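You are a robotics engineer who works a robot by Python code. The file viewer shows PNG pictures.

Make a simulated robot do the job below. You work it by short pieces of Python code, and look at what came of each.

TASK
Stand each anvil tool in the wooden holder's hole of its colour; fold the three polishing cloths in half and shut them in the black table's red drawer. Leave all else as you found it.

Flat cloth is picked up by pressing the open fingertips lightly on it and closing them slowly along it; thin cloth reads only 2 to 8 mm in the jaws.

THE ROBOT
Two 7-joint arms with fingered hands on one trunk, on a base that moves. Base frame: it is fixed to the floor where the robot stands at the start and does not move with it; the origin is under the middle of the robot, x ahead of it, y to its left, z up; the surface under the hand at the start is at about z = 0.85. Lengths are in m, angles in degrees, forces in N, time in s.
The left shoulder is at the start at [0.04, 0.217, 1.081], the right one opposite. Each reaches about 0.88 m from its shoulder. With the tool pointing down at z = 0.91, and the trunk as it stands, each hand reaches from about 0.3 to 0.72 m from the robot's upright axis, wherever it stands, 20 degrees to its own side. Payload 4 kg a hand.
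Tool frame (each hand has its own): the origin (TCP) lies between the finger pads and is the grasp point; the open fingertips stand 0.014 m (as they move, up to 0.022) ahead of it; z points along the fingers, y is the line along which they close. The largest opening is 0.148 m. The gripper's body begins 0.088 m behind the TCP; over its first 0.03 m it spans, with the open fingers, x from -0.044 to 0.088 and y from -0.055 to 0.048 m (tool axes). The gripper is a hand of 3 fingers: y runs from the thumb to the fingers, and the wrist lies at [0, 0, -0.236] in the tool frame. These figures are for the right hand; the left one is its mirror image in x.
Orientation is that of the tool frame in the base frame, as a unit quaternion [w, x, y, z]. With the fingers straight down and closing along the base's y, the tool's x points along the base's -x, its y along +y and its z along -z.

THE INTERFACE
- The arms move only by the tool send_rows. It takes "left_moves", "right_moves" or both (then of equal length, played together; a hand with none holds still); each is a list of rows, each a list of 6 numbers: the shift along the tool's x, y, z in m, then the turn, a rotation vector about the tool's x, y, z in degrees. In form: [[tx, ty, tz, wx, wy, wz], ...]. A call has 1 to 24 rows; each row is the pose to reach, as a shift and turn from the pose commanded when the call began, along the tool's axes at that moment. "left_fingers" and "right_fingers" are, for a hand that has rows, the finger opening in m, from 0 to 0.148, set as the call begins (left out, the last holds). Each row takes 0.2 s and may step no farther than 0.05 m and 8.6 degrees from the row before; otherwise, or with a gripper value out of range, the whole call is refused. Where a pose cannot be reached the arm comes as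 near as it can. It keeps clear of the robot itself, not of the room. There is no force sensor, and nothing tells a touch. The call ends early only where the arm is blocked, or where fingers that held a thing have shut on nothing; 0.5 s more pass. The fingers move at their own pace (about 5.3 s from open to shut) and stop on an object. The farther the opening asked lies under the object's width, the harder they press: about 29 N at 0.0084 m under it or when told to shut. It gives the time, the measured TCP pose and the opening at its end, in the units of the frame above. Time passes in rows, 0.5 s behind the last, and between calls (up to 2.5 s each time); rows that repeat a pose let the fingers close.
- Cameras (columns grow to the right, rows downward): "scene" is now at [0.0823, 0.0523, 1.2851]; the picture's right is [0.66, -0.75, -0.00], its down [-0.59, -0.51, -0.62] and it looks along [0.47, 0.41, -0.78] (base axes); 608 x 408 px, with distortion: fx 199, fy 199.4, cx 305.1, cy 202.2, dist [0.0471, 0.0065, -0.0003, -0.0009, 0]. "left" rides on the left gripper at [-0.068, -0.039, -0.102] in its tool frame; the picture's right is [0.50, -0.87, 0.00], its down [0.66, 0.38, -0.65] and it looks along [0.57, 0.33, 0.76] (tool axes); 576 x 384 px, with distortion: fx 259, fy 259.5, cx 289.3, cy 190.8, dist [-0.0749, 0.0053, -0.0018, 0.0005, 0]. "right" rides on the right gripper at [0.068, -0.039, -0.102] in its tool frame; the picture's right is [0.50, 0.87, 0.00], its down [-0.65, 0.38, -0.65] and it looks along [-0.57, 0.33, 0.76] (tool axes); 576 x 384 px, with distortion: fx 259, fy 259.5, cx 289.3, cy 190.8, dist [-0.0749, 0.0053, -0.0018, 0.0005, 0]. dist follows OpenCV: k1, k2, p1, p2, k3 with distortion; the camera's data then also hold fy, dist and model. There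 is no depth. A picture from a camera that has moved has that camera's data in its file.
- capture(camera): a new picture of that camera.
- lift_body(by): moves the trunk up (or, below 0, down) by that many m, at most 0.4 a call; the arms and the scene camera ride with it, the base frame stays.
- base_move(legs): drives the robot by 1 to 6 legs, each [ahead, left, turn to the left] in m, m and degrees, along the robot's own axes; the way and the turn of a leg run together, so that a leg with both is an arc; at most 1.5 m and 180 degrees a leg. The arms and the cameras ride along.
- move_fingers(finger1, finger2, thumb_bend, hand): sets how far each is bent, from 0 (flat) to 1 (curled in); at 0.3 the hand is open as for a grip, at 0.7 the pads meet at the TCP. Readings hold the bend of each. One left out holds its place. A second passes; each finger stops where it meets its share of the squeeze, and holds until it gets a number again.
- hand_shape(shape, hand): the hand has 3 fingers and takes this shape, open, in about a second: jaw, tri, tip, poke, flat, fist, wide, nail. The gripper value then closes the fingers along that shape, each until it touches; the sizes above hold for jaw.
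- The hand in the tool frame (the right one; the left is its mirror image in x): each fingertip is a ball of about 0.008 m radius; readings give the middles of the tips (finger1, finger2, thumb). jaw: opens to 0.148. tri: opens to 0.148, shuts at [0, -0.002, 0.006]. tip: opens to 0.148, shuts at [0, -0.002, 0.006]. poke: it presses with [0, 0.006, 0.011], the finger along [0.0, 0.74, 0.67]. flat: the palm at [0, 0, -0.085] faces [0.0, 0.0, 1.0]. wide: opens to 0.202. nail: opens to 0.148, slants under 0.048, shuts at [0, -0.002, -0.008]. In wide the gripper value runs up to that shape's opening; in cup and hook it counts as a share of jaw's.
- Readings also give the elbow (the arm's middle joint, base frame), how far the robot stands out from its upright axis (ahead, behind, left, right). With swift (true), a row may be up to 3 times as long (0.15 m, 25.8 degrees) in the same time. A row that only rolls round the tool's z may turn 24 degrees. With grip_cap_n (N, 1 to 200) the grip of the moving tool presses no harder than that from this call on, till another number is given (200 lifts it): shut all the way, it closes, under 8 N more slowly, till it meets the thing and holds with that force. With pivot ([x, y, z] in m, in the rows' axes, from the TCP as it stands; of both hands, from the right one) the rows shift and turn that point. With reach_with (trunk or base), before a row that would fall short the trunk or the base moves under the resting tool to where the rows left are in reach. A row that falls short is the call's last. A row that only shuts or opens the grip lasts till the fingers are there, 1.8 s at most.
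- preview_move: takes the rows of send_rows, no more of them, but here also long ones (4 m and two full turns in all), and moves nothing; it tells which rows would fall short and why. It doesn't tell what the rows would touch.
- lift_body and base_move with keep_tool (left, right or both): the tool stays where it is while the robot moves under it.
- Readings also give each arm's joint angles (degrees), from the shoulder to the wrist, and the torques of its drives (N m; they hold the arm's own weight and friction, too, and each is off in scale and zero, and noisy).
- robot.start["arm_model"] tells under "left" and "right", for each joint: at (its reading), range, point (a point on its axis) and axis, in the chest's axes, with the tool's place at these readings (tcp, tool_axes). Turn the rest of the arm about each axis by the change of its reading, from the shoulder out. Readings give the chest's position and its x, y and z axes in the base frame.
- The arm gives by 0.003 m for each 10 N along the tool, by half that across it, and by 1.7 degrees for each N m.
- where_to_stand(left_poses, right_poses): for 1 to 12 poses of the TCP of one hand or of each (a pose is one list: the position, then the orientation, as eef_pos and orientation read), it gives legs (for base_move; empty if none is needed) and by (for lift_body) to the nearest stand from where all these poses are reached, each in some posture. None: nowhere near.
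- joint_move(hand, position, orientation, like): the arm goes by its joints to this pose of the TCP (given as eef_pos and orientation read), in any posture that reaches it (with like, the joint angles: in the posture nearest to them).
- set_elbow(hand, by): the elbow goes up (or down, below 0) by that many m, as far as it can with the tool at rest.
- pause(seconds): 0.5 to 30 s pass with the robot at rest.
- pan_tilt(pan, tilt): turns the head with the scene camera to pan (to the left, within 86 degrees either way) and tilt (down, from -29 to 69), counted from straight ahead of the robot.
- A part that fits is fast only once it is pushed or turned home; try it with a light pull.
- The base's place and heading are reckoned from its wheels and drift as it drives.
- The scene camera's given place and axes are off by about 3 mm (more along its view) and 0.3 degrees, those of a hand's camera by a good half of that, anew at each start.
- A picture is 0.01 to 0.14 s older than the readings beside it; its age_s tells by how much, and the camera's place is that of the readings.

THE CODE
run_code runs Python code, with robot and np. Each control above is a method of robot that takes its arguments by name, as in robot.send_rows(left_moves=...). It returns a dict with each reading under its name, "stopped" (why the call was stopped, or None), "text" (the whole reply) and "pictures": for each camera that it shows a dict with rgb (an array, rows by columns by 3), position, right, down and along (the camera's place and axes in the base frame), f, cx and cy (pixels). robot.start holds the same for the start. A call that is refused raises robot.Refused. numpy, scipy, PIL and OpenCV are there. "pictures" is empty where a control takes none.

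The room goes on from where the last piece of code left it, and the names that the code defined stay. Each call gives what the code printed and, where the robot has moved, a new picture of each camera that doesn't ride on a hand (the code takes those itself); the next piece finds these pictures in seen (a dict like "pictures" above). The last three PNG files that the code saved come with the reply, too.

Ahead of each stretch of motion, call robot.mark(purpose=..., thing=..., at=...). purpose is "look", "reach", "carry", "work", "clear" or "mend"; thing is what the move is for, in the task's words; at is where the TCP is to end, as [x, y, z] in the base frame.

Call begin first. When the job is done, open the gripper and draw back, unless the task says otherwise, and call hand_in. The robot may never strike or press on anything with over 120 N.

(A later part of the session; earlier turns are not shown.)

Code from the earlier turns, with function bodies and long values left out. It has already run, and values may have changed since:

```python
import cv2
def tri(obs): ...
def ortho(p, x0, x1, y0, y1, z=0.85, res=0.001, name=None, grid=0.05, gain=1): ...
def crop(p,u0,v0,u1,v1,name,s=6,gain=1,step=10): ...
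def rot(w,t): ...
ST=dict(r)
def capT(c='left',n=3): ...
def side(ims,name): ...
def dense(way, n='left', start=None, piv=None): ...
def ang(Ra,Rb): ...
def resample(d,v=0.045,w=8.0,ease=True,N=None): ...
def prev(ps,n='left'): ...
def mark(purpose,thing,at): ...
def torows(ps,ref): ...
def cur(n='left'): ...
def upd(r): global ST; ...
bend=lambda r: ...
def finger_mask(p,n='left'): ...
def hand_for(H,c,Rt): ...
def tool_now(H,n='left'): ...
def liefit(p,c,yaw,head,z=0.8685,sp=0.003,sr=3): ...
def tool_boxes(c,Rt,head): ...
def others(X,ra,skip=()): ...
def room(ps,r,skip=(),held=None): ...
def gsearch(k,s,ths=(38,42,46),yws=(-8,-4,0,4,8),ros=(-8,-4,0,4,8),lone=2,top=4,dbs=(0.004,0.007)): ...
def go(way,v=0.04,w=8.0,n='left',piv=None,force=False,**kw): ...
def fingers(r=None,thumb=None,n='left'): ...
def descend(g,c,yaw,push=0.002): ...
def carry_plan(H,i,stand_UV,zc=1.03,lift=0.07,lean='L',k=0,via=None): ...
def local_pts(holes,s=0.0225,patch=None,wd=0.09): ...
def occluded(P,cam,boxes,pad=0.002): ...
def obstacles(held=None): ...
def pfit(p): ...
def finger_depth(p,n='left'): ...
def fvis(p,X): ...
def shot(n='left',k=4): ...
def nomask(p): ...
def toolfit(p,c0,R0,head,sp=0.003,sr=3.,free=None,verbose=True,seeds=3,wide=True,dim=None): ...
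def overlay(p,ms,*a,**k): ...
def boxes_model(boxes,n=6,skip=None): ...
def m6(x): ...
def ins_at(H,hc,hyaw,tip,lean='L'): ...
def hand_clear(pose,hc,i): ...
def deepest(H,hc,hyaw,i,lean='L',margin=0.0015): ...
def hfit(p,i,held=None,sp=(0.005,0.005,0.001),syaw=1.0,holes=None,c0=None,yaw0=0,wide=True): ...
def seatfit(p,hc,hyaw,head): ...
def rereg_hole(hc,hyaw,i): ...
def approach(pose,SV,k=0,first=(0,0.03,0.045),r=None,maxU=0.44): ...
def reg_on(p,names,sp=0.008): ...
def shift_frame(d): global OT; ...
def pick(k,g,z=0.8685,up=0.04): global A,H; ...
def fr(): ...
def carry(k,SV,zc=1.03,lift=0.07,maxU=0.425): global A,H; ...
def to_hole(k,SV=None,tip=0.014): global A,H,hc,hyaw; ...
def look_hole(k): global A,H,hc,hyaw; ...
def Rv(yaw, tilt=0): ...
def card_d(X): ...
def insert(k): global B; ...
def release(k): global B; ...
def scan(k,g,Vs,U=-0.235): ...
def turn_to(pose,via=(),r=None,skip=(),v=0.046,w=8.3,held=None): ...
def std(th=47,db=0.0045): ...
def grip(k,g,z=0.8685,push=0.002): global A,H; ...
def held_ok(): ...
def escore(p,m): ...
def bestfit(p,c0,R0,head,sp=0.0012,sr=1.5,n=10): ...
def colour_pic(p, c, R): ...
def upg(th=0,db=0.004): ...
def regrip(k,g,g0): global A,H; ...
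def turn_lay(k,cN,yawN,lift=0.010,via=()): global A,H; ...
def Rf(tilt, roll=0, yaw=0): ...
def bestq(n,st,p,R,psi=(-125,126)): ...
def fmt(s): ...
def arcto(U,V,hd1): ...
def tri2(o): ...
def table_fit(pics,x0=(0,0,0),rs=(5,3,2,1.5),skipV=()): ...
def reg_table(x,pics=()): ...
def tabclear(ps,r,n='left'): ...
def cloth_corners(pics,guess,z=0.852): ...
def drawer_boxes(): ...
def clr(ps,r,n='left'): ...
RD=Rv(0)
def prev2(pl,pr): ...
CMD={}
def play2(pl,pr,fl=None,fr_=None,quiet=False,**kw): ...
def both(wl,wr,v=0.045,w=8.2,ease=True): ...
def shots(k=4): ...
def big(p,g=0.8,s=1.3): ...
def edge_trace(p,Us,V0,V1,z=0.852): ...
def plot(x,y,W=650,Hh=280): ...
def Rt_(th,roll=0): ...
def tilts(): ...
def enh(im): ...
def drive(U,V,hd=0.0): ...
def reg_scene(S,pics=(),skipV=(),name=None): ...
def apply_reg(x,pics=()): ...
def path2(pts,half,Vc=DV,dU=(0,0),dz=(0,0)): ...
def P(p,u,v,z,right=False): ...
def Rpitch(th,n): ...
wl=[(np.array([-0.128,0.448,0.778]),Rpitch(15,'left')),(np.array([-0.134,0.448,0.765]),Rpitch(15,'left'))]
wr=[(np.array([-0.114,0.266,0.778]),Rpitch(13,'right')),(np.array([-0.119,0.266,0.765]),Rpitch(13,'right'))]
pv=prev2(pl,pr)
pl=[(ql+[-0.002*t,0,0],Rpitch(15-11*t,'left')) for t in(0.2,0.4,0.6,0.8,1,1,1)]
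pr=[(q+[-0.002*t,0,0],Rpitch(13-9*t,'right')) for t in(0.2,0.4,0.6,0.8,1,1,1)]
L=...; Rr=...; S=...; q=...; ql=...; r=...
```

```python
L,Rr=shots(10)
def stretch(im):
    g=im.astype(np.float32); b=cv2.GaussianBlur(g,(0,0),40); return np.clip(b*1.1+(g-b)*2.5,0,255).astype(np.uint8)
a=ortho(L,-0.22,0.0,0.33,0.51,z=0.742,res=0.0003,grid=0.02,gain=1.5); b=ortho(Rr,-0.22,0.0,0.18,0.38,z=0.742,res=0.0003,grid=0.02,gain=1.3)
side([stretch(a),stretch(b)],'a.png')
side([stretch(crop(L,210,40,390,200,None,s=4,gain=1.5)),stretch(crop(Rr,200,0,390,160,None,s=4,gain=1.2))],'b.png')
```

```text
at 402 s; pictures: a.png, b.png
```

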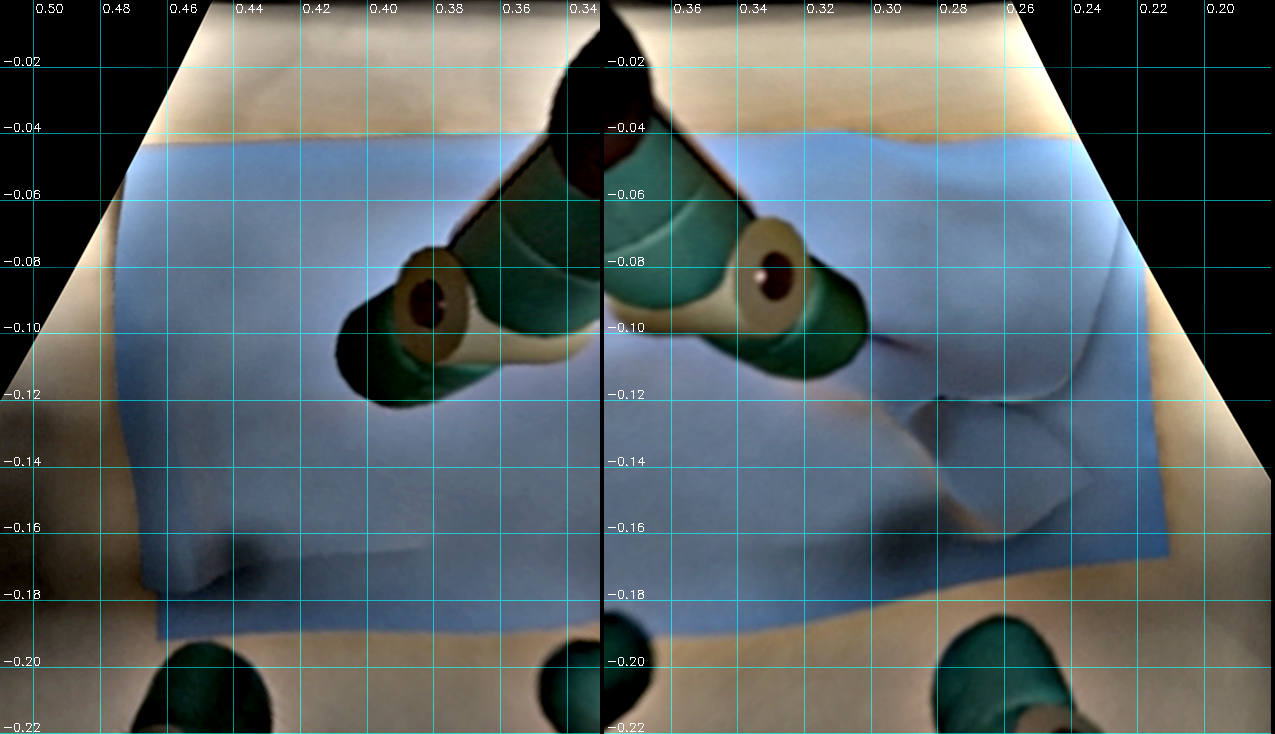

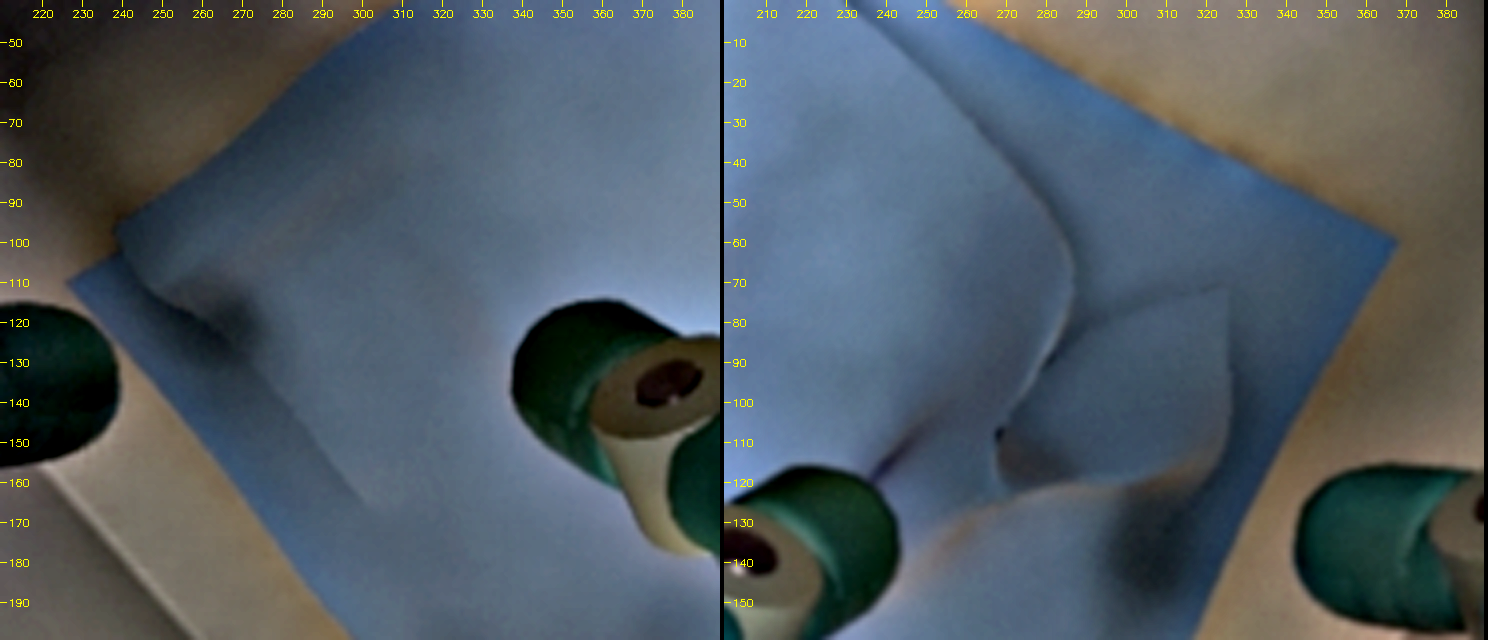

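```python
side([crop(L,335,230,385,275,None,s=12,gain=1.6,step=5),crop(Rr,235,225,285,270,None,s=12,gain=1.4,step=5)],'a.png')
print(tri([(L,360,253),(Rr,368,60)]),tri([(L,226.3,108.7),(Rr,259.2,247.7)]))
```

```text
(array([-0.16696562,  0.21107344,  0.73704739]), [0.0017, 0.0017]) (array([-0.19585909,  0.46199571,  0.73631842]), [0.0019, 0.0019])
at 402 s; pictures: a.png
```

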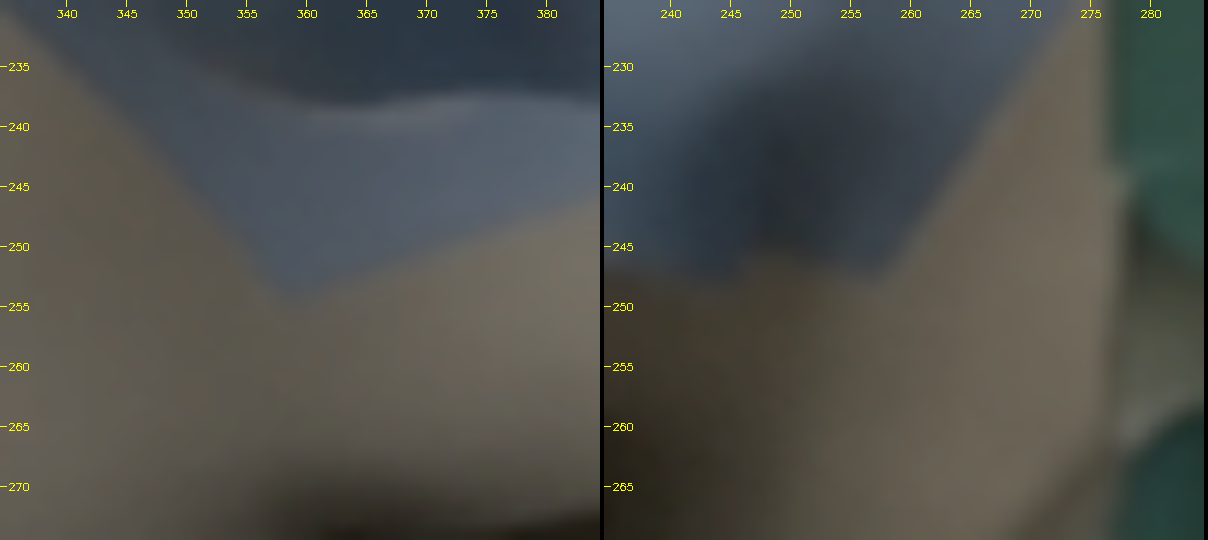

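```python
print(tri([(L,358,254.7),(Rr,368,60)]),tri([(L,226.3,108.7),(Rr,257.7,248.3)]))
def play1(n,ps,f=None,**kw):
    o='left' if n=='right' else 'right'; ref=CMD.get(n) or cur(n); a={n+'_moves':torows(ps,ref)}
    if f is not None: a[n+'_fingers']=f
    r=upd(robot.send_rows(**a,**kw)); CMD[n]=ps[-1]
    if r['stopped']: CMD.pop(n)
    p,R=cur(n); print(n,'tcp',p.round(4),'err',((p-ps[-1][0])*1000).round(1),'%.2f'%ang(R,ps[-1][1]),'w',ST[n+'_gripper_width'],ST[n+'_fingertips'],'tq',ST[n+'_joint torques'][:4]); return r
c0=np.array([-0.140,0.252,0.7535]); Rq=Rt_(0.1,0)
mark('mend','blue polishing cloth',c0+[-0.027,-0.026,0])
ps=resample(dense([(c0+[0,0,0.025],Rq)],'right',start=CMD['right']),N=8); print(prev(ps,'right'),clr([(c0+[-0.03,-0.03,0],Rq)],0.01,'right'))
r=play1('right',ps,f=0.006)
r=play1('right',[(c0+[0,0,z],Rq) for z in(0.012,0.004,0.0,-0.002)])
L,Rr=shots(); side([big(L,0.6),big(Rr,0.7)],'a.png')
```

```text
(array([-0.16848211,  0.21097739,  0.73802106]), [0.0, 0.0]) (array([-0.19443812,  0.46247218,  0.73779379]), [0.0013, 0.0013])
every row is in reach {'panel': 30, 'wallL': 278, 'wallR': 28, 'floor': 2, 'table': 111, 'card': 395}
right tcp [-0.141   0.2519  0.7777] err [-1.  -0.1 -0.8] 0.27 w 0.0061 [[0.0102, 0.0054, 0.0061], [-0.0106, 0.0055, 0.0059], [-0.0001, -0.0114, 0.0053]] tq [13.79, 1.71, 4.78, 0.61]
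right tcp [-0.1406  0.2518  0.7536] err [-0.6 -0.2  2.1] 0.22 w 0.0065 [[0.0091, 0.005, 0.0063], [-0.0106, 0.0055, 0.0059], [-0.0001, -0.0114, 0.0053]] tq [11.23, 1.2, 4.67, -0.51]
at 405 s; pictures: scene, a.png
```

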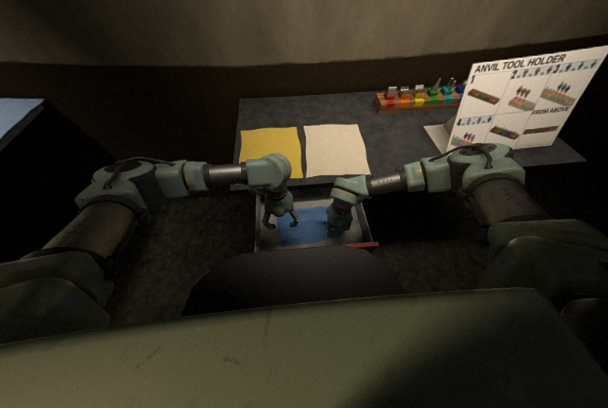

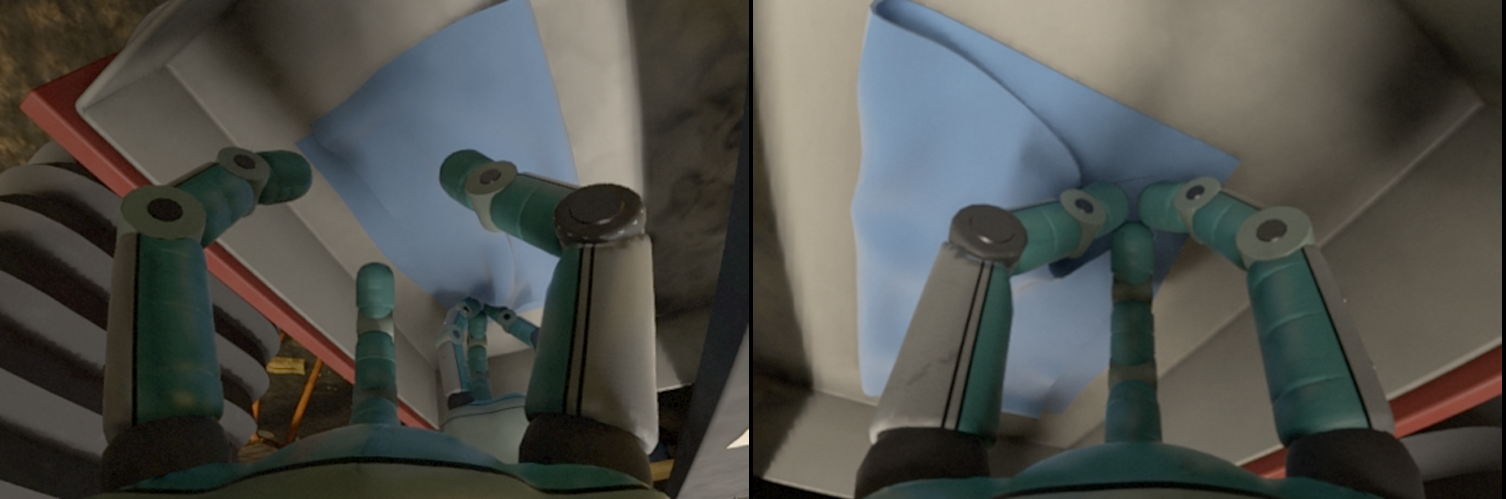

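```python
L0,R0_=L,Rr
dv=np.array([-0.027,-0.028,0]); r=play1('right',[(c0+dv*t+[0,0,-0.0013],Rq) for t in np.arange(1,8)/13])
L,Rr=shots(6)
side([stretch(ortho(p,-0.22,0.0,0.17,0.38,z=0.74,res=0.00033,grid=0.02,gain=1.3)) for p in(R0_,Rr)],'a.png'); side([big(L,0.6),big(Rr,0.7)],'b.png')
```

```text
right tcp [-0.1538  0.2381  0.7539] err [0.7 1.2 1.7] 0.37 w 0.005 [[0.0091, 0.005, 0.0063], [-0.0103, 0.0048, 0.0057], [-0.0001, -0.0114, 0.0053]] tq [10.15, 2.42, 3.22, 0.42]
at 407 s; pictures: scene, a.png, b.png
```

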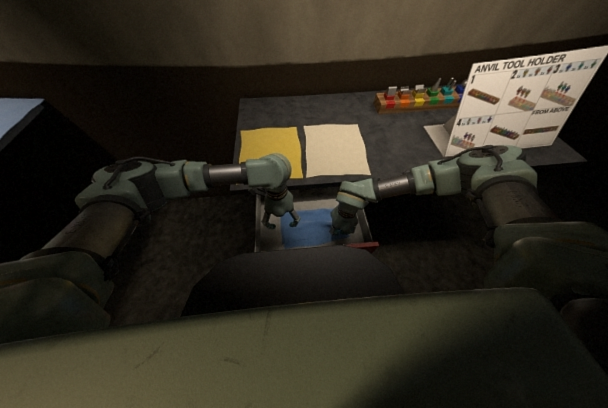

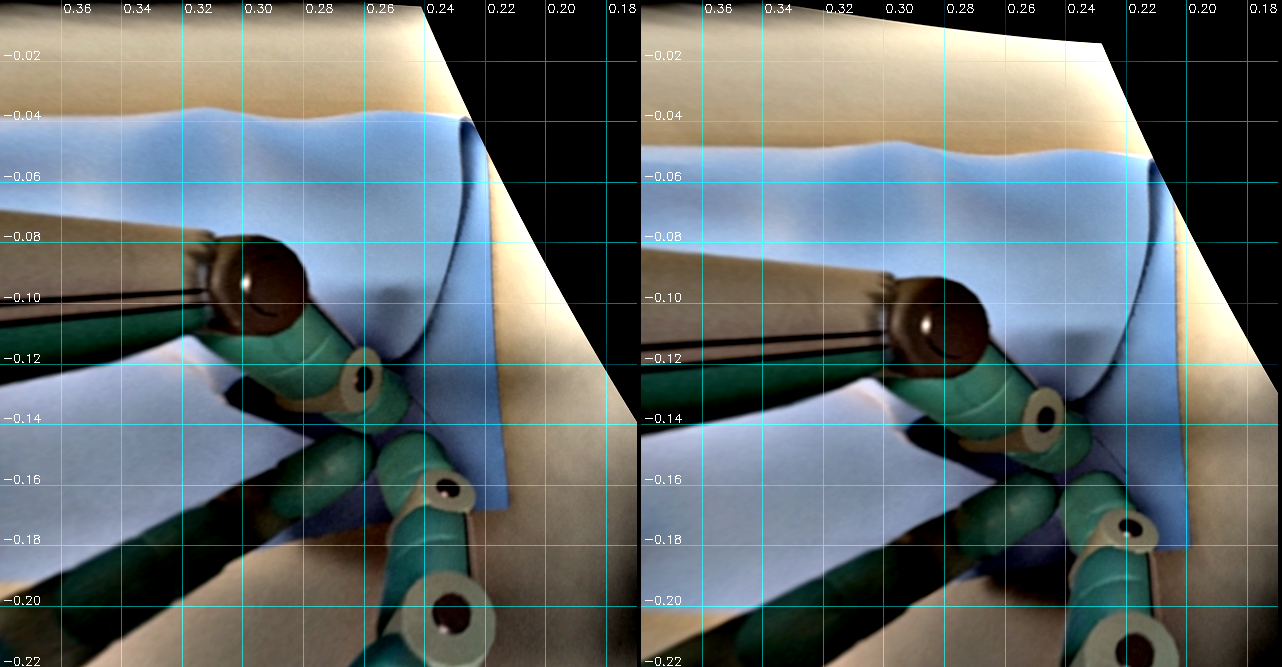

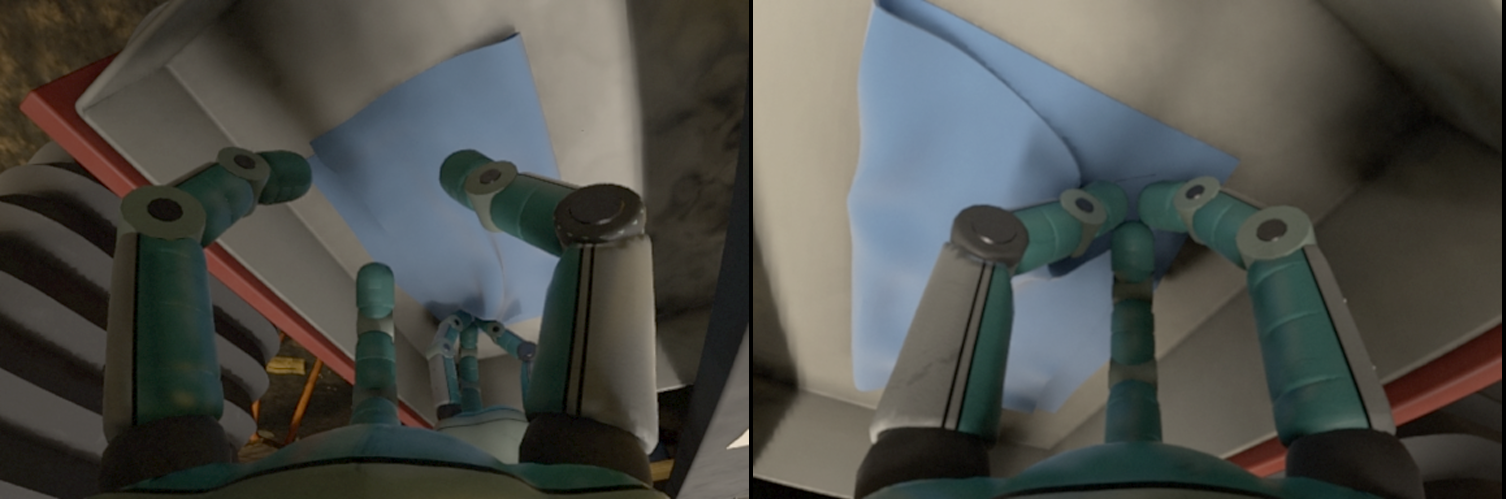

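```python
cl=np.array([-0.115,0.405,0.7535]); Rl=Rt_(0.15,-0.1)
ps=resample(dense([(cl+[0,0,0.012],Rl)],'left',start=CMD['left']),v=0.025)+[(cl+[0,0,z],Rl) for z in(0.003,-0.002,-0.005)]; print(prev(ps),clr(ps,0.036))
r=play1('left',ps)
L0,R0_=shots()
q=CMD['right'][0]; dv=np.array([-0.014,-0.020,0]); r=play1('right',[(q+dv*t+[0,0,0.0007],Rq) for t in np.arange(1,9)/8])
L,Rr=shots(6)
side([stretch(ortho(p,-0.23,-0.01,0.16,0.37,z=0.74,res=0.00033,grid=0.02,gain=1.3)) for p in(R0_,Rr)],'a.png'); side([big(L,0.6),big(Rr,0.7)],'b.png')
```

```text
every row is in reach {'panel': 70, 'wallL': 61, 'wallR': 196, 'floor': -3, 'table': 48, 'card': 592}
left tcp [-0.1141  0.403   0.7529] err [ 0.9 -2.   4.4] 0.16 w 0.0565 [[-0.0314, 0.0183, 0.0053], [0.0297, 0.0183, 0.0061], [0.0004, -0.0359, 0.0056]] tq [11.6, -0.88, 3.48, -0.82]
right tcp [-0.1688  0.2177  0.7538] err [-0.3  0.8  0.9] 0.40 w 0.0068 [[0.0089, 0.0049, 0.0064], [-0.0075, 0.0071, 0.0054], [-0.0001, -0.0114, 0.0053]] tq [11.95, 3.24, 3.19, 0.93]
at 412 s; pictures: scene, a.png, b.png
```

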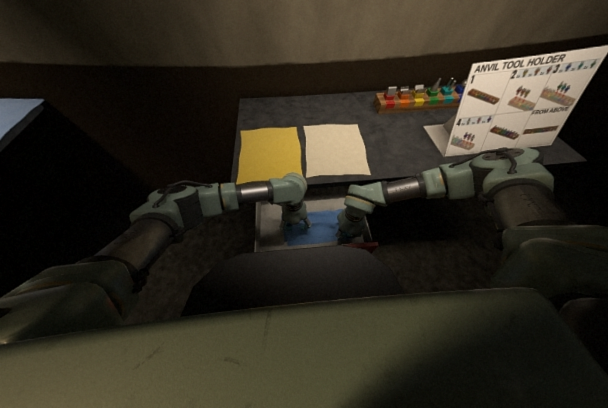

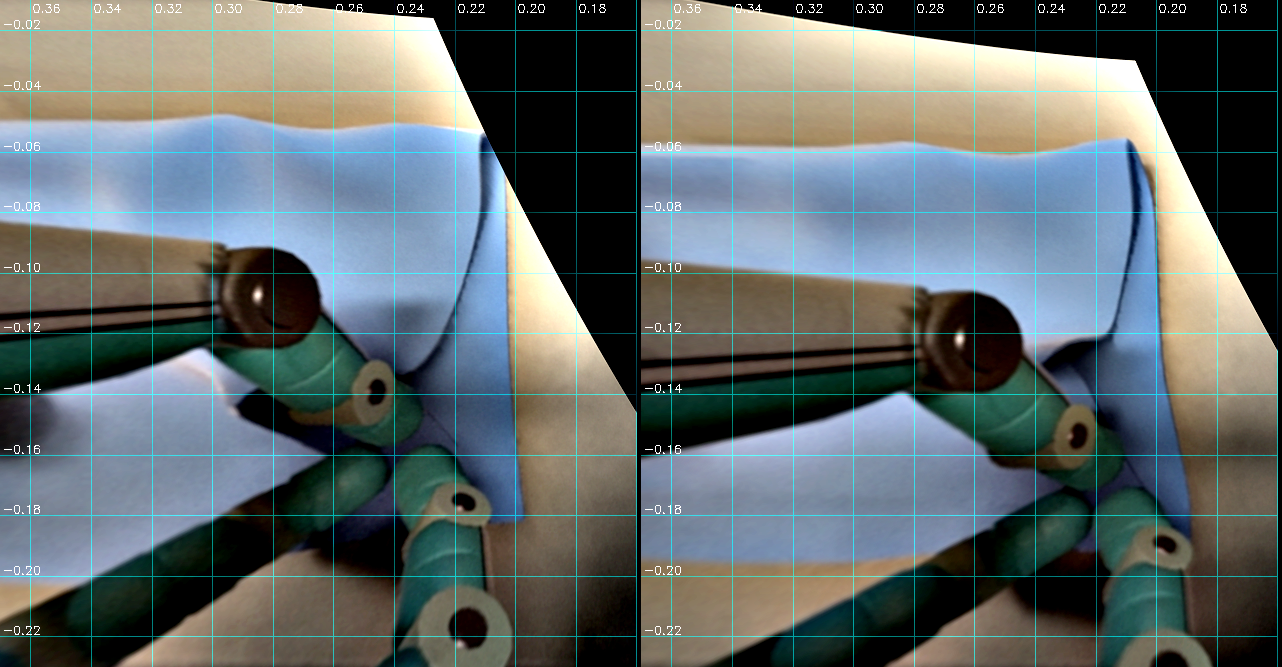

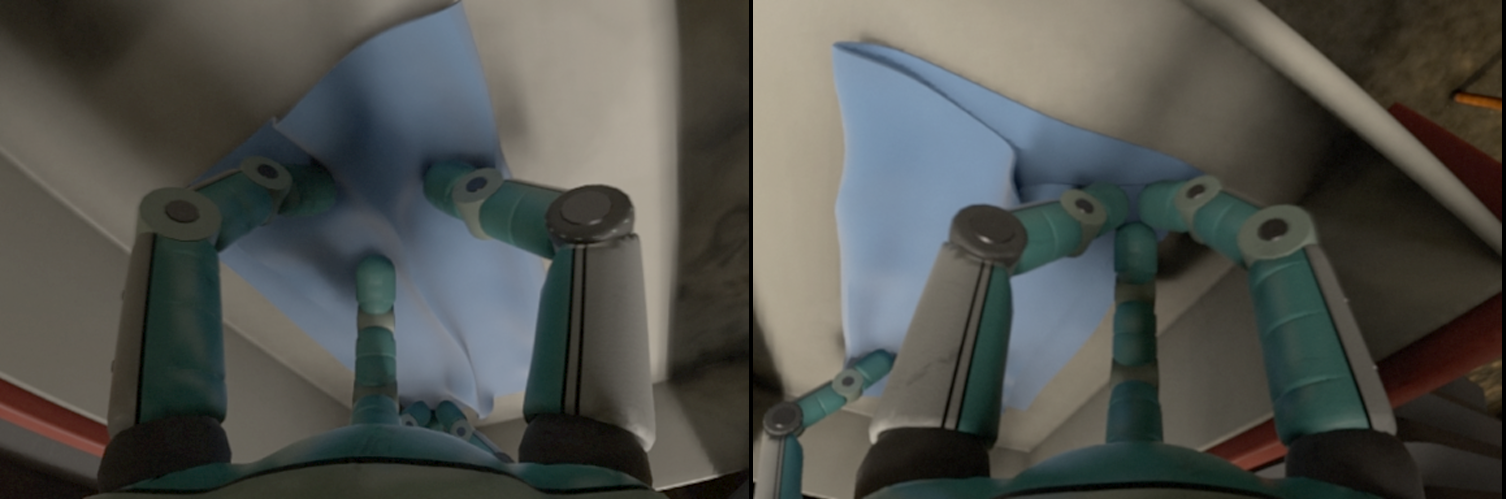

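```python
ql,Rl=CMD['left']; q,Rq=CMD['right']
mark('clear','blue polishing cloth',ql+[0,0.03,0.11])
wl=[(ql+[0,0,0.03],Rl),(np.array([-0.12,0.44,0.865]),Rl)]; wr=[(q+[0,0,0.03],Rq),(np.array([-0.12,0.235,0.865]),Rq)]
pl,pr=both(wl,wr,v=0.03); r=play2(pl,pr,fr_=0.03)
L,Rr=shots(8); S=capT('scene',6)
a=ortho(L,-0.23,0.0,0.30,0.51,z=0.741,res=0.00033,grid=0.02,gain=1.5); b=ortho(Rr,-0.23,0.0,0.16,0.38,z=0.741,res=0.00033,grid=0.02,gain=1.3)
side([stretch(a),stretch(b)],'a.png'); side([big(L,0.6),big(Rr,0.7)],'b.png'); ortho(S,-0.26,0.04,0.12,0.58,z=0.742,res=0.0005,grid=0.02,gain=1.7,name='c.png');
```

```text
left tcp [-0.1192  0.4391  0.8645] err [ 0.8 -0.9 -0.5] 0.15 q [69, 19, -92, 103, 101, -104, -62] w 0.0551 [[-0.0299, 0.017, 0.0058], [0.0306, 0.0177, 0.0062], [0.0008, -0.0348, 0.0063]]
right tcp [-0.1208  0.2348  0.8649] err [-0.8 -0.2 -0.1] 0.33 q [83, 38, -111, 112, -129, 82, 55] w 0.0299 [[0.0197, 0.0109, 0.0057], [-0.0195, 0.0121, 0.0063], [-0.0004, -0.0232, 0.0065]]
t 413.7 chest 1.2582
at 414 s; pictures: scene, a.png, b.png, c.png
```

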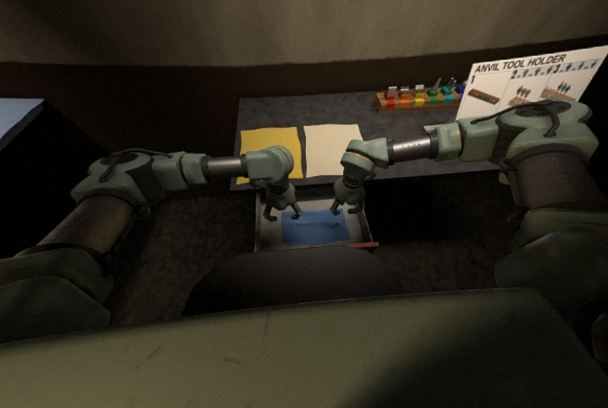

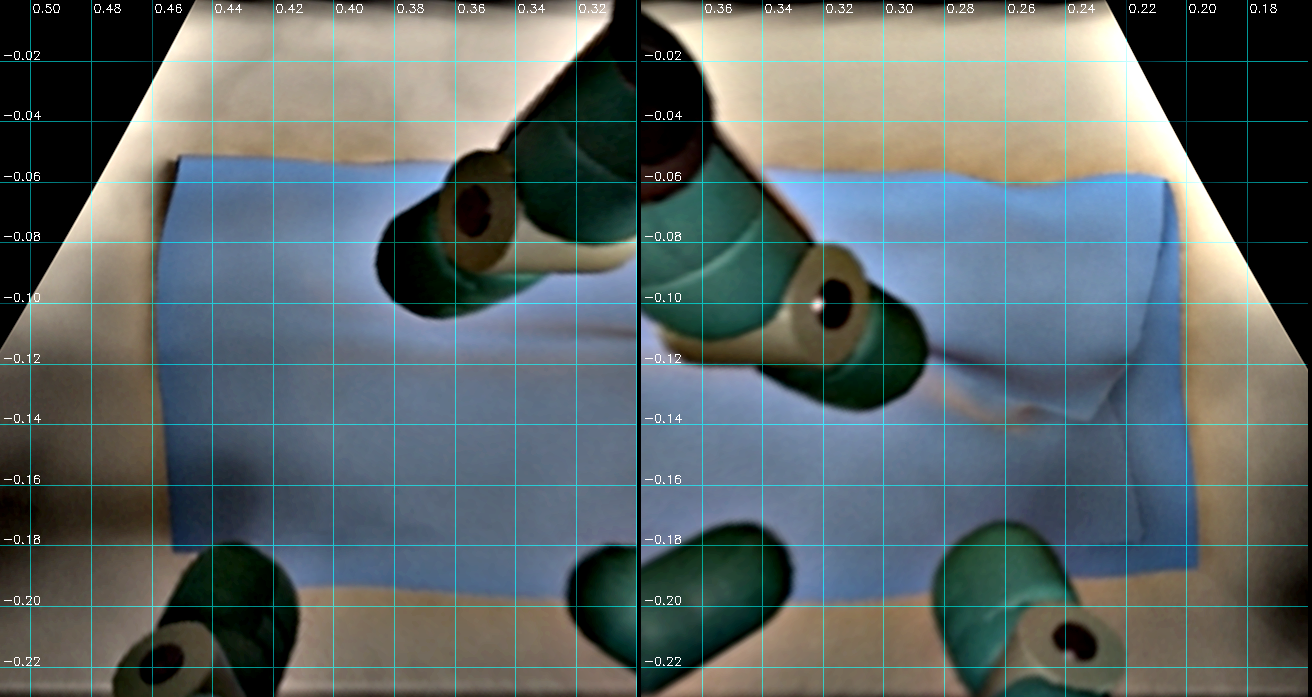

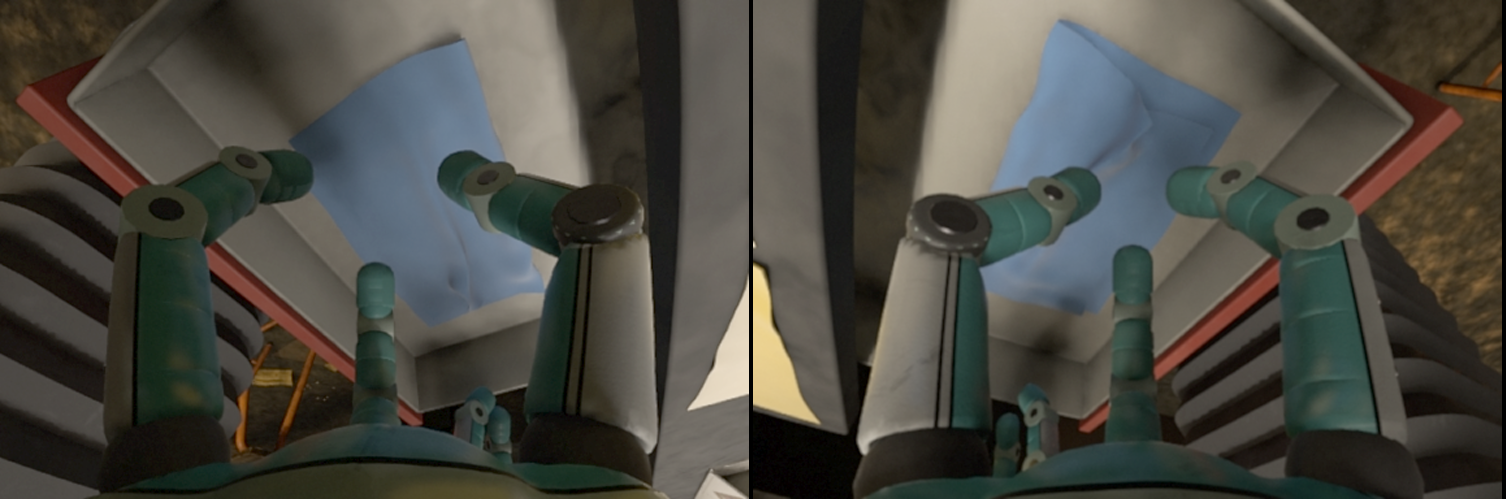

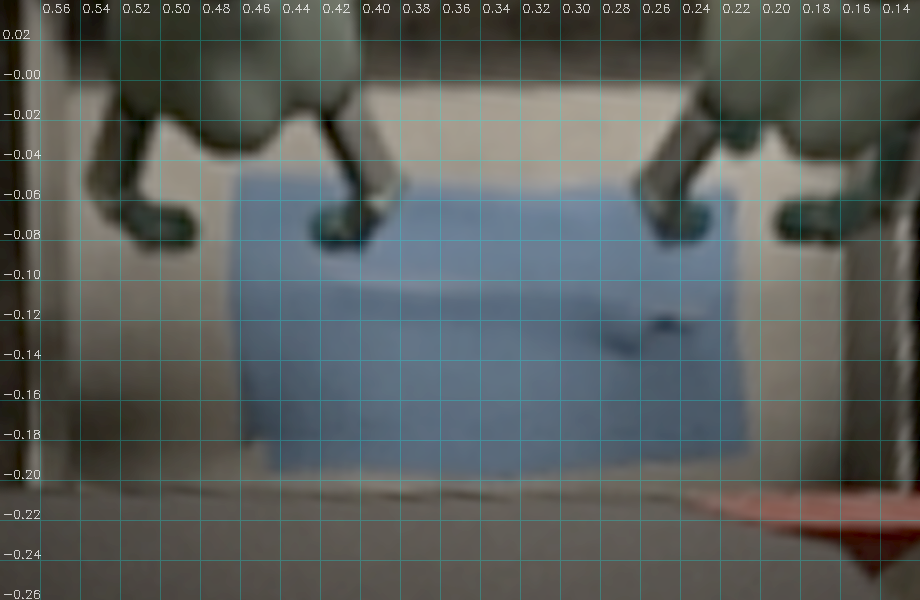

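```python
ortho(S,-0.02,0.38,0.06,0.66,z=0.852,res=0.0006,grid=0.02,gain=1.2,name='c.png')
RL_,RR_=Rt_(0.2,-0.15),Rt_(0.15,-0.05)
hl,hr=np.array([0.063,0.587,0.905]),np.array([0.067,0.412,0.905])
pl,pr=both([(np.array([-0.07,0.49,0.915]),RL_),(hl,RL_)],[(np.array([-0.07,0.30,0.915]),RR_),(hr,RR_)],v=0.035); pv=prev2(pl,pr); print(len(pl),pv,clr(pl,0.048),clr(pr,0.048,'right'))
if pv.startswith('every'):
    mark('reach','yellow polishing cloth',hl-[0,0,0.04])
    r=play2(pl,pr,fl=0.08,fr_=0.08); tilts()
    L,Rr=shots(6); side([big(L),big(Rr)],'a.png')
    side([ortho(L,-0.01,0.15,0.50,0.67,z=0.852,res=0.00025,grid=0.01),ortho(Rr,-0.01,0.15,0.33,0.50,z=0.852,res=0.00025,grid=0.01)],'b.png')
```

```text
9 every row is in reach {'panel': 103, 'wallL': 76, 'wallR': 254, 'floor': 122, 'table': 41, 'card': 630} {'panel': 103, 'wallL': 124, 'wallR': 77, 'floor': 122, 'table': 41, 'card': 409}
left tcp [0.0643 0.5867 0.9044] err [ 1.3 -0.3 -0.6] 0.16 q [74, 24, -79, 65, 108, -105, -106] w 0.0796 [[-0.0409, 0.0234, 0.0061], [0.0404, 0.0245, 0.0056], [-0.0006, -0.048, 0.0066]]
right tcp [0.0668 0.4123 0.9043] err [-0.2  0.3 -0.7] 0.29 q [84, -3, -105, 44, -110, 90, 20] w 0.0792 [[0.0416, 0.0239, 0.0069], [-0.0404, 0.0235, 0.0062], [0.0003, -0.0484, 0.006]]
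t 416.8 chest 1.2582
left thumb-down 0.19 roll -0.31 z 0.9044 J1 tq 19.14 | right thumb-down 0.16 roll 0.02 z 0.9043 J1 tq 19.38 |
at 417 s; pictures: scene, c.png, a.png, b.png
```

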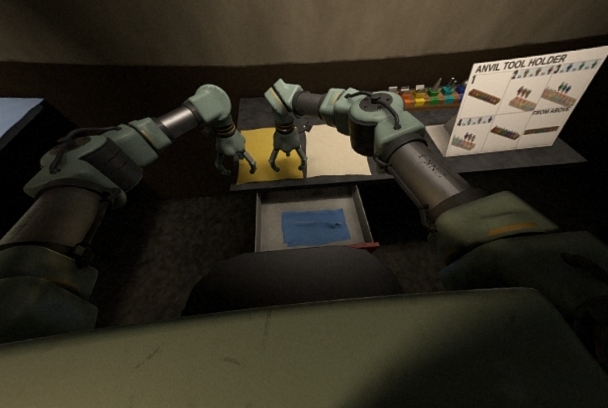

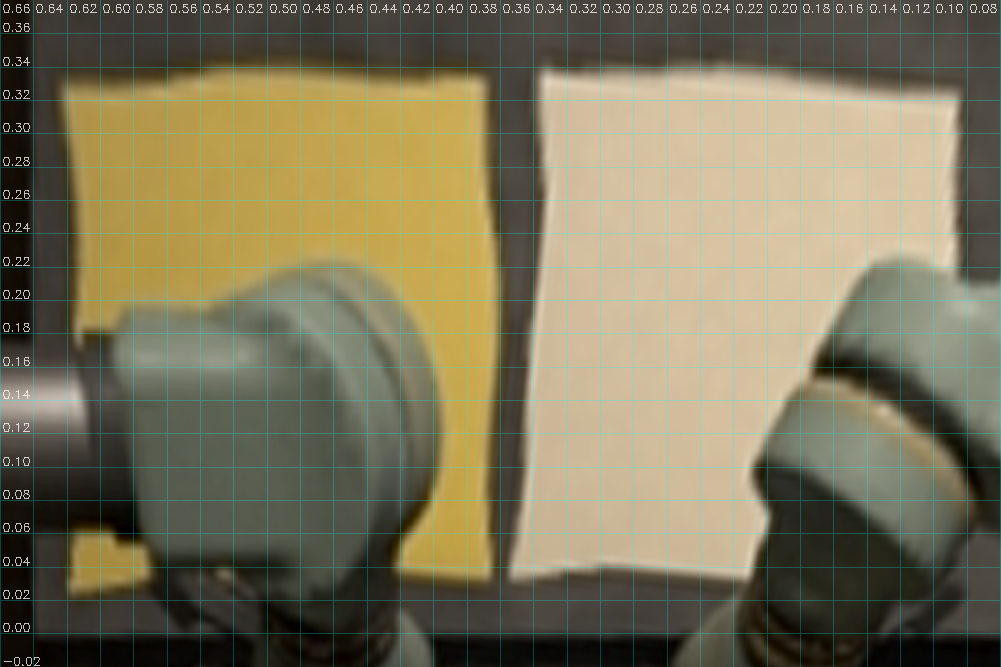

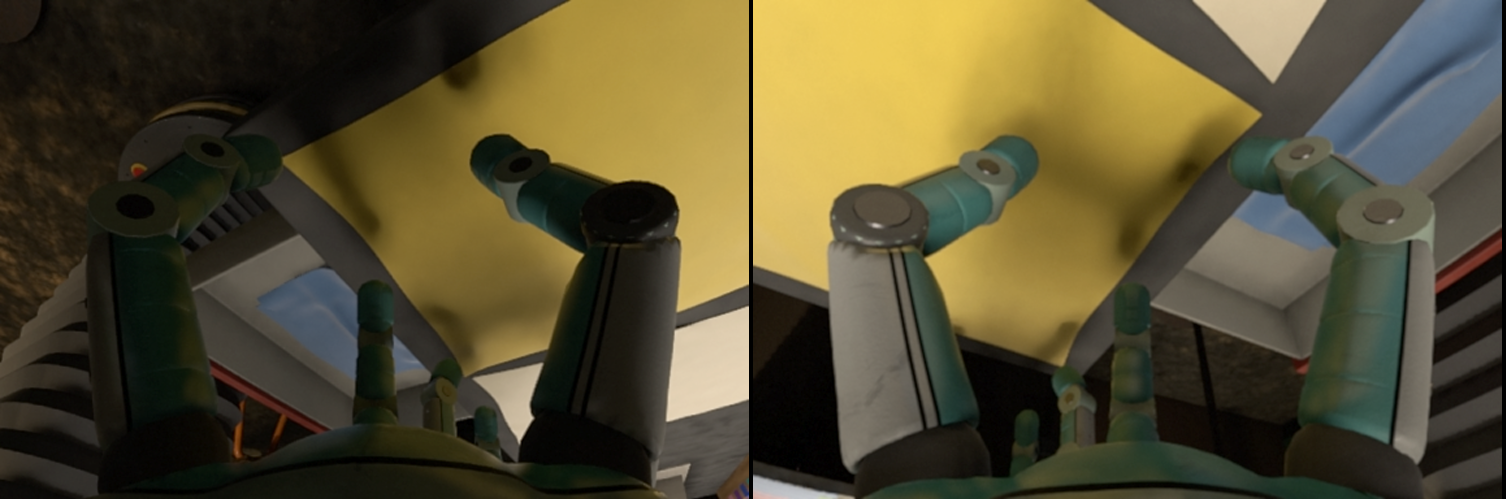

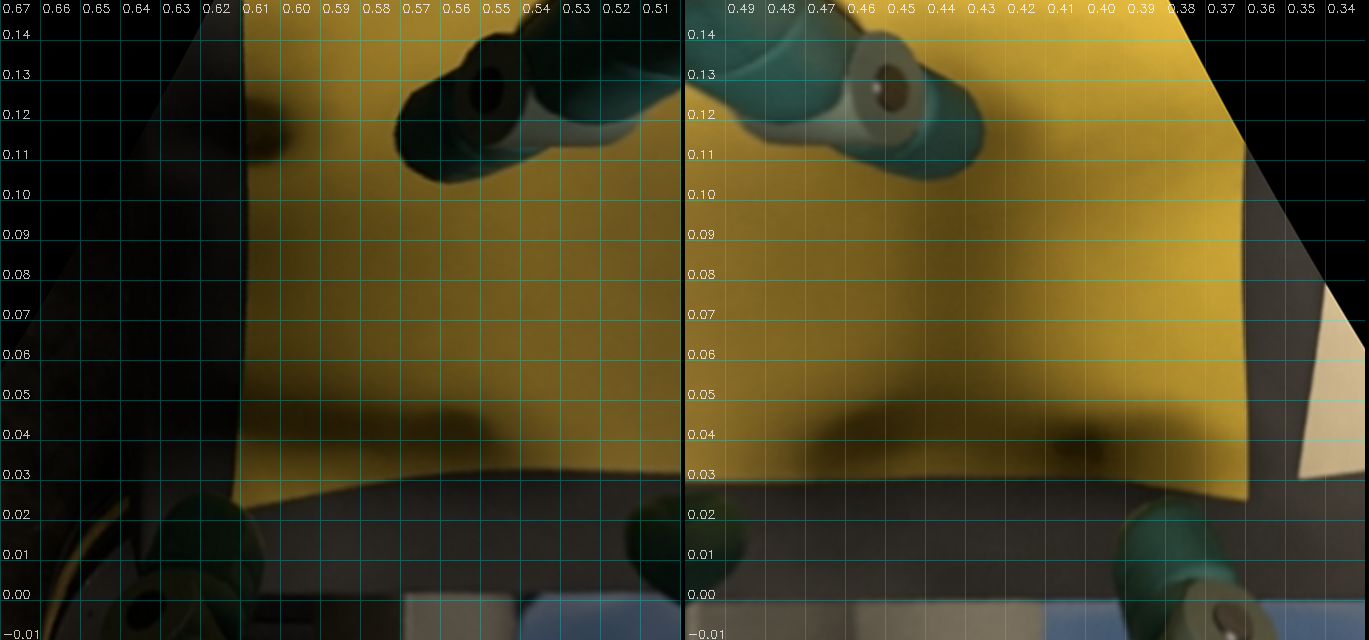

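```python
def pinch(PL,PR,name,RL_=Rt_(0.08,0.05),RR_=Rt_(0.05,-0.05),press=0.002):
    global L,Rr
    PL=np.array([*PL,0.866]); PR=np.array([*PR,0.866]); zs=(0.022,0.009,0.002,-press)
    r=play2([(PL+[0,0,z],RL_) for z in zs],[(PR+[0,0,z],RR_) for z in zs]); tilts()
    L,Rr=shots(); side([big(L),big(Rr)],'a.png')
    if r['stopped']: return
    mark('work',name+' polishing cloth',PL)
    ts=np.clip((np.arange(1,13)-4)/7,0,1); ql,q=CMD['left'][0],CMD['right'][0]
    r=play2([(ql+[0,-0.004*t,0],RL_) for t in ts],[(q+[0,0.004*t,0],RR_) for t in ts],fl=0.0,fr_=0.0); tilts()
    L,Rr=shots(); side([big(L),big(Rr)],'b.png'); return r
r=pinch((0.0615,0.573),(0.0595,0.3965),'yellow')
```

```text
left tcp [0.0623 0.5724 0.8654] err [ 0.8 -0.6  1.4] 0.38 q [70, 21, -79, 62, 103, -101, -109] w 0.0796 [[-0.0409, 0.0234, 0.0061], [0.0404, 0.0245, 0.0056], [-0.0006, -0.048, 0.0066]]
right tcp [0.0588 0.3967 0.8657] err [-0.7  0.2  1.7] 0.37 q [80, -1, -105, 46, -111, 86, 22] w 0.0788 [[0.0416, 0.0239, 0.0069], [-0.0404, 0.0235, 0.0062], [0.0003, -0.0484, 0.006]]
t 418.0 chest 1.2583
left thumb-down 0.19 roll -0.31 z 0.8654 J1 tq 17.02 | right thumb-down 0.15 roll 0.18 z 0.8657 J1 tq 16.27 | 
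left tcp [0.0626 0.5688 0.8632] err [ 1.1 -0.2 -0.8] 0.22 q [70, 21, -79, 62, 103, -101, -108] w 0.0 [[0.027, -0.0149, -0.0178], [-0.0147, 0.001, -0.0115], [0.0, 0.007, -0.0004]]
right tcp [0.0593 0.4004 0.8634] err [-0.2 -0.1 -0.6] 0.28 q [80, -2, -106, 45, -111, 86, 22] w 0.0 [[-0.0265, -0.0146, -0.0174], [-0.0065, 0.0107, 0.0002], [0.0001, -0.0015, 0.0026]]
t 424.6 chest 1.2582
left thumb-down 0.18 roll -0.15 z 0.8632 J1 tq 19.56 | right thumb-down 0.10 roll -0.23 z 0.8634 J1 tq 18.88 |
at 425 s; pictures: scene, a.png, b.png
```

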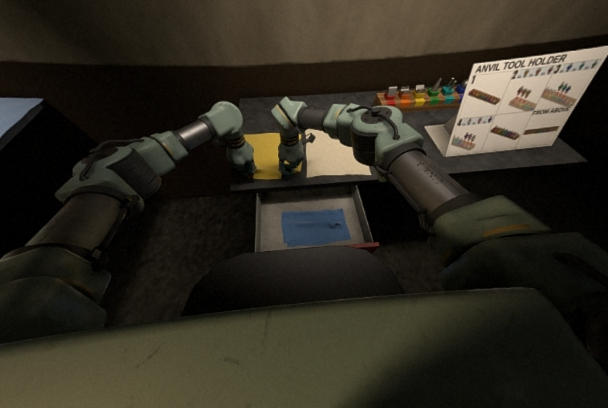

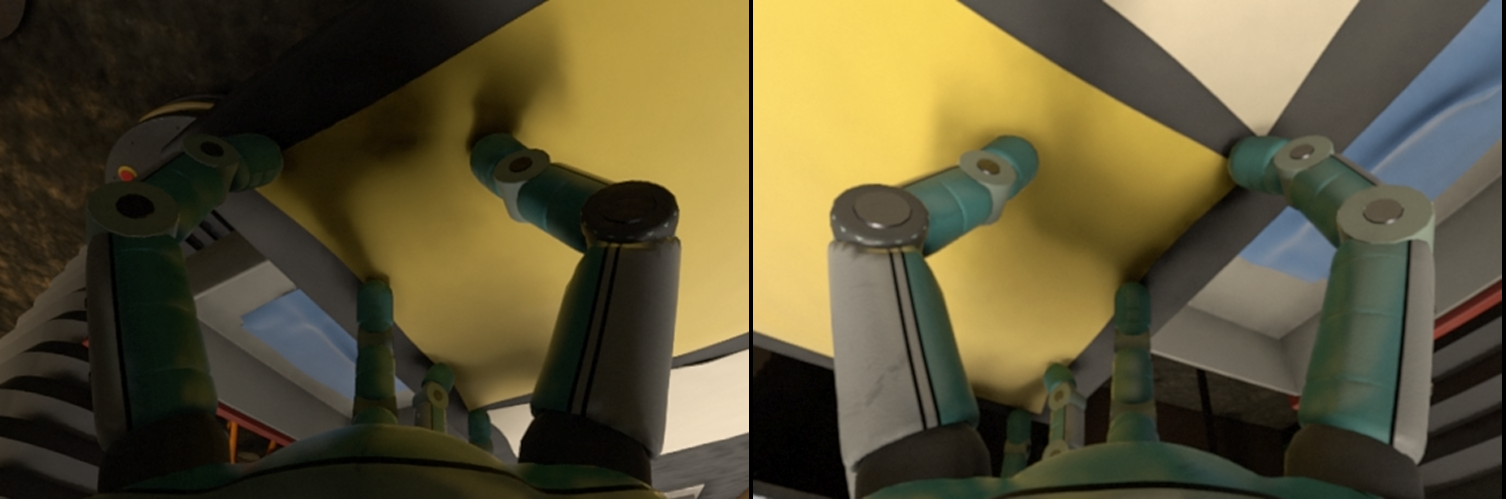

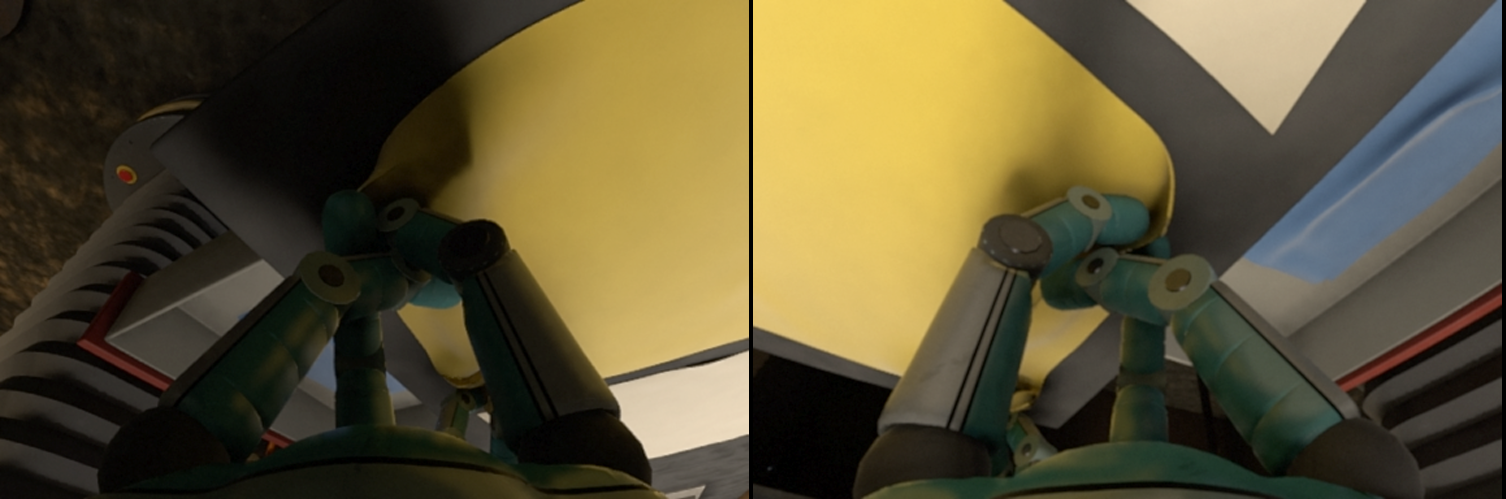

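```python
print(ST['left_bend'],ST['right_bend'])
ql,Rl=CMD['left']; q,Rq=CMD['right']; zs=(0.005,0.013,0.023,0.032)
mark('carry','yellow polishing cloth',ql+[0,0,0.03])
r=play2([(ql+[0,0,z],Rl) for z in zs],[(q+[0,0,z],Rq) for z in zs])
L,Rr=shots(); side([big(L,0.6),big(Rr)],'a.png')
S=capT('scene',6); crop(S,210,100,350,200,'b.png',s=8,gain=1.3)
```

```text
[0.89, 0.83, 0.88] [0.89, 0.71, 0.78]
left tcp [0.0628 0.5685 0.8954] err [ 1.3 -0.5 -0.6] 0.38 q [72, 22, -79, 65, 107, -105, -105] w 0.0 [[0.0142, -0.005, -0.0067], [0.0079, 0.0077, 0.003], [-0.0008, -0.0029, 0.0043]]
right tcp [0.0588 0.4003 0.8947] err [-0.7 -0.2 -1.3] 0.28 q [83, 0, -105, 49, -111, 88, 23] w 0.0 [[-0.0265, -0.0146, -0.0174], [-0.0067, 0.011, -0.0001], [-0.0003, -0.0018, 0.0018]]
t 425.9 chest 1.2582
at 427 s; pictures: scene, a.png, b.png
```

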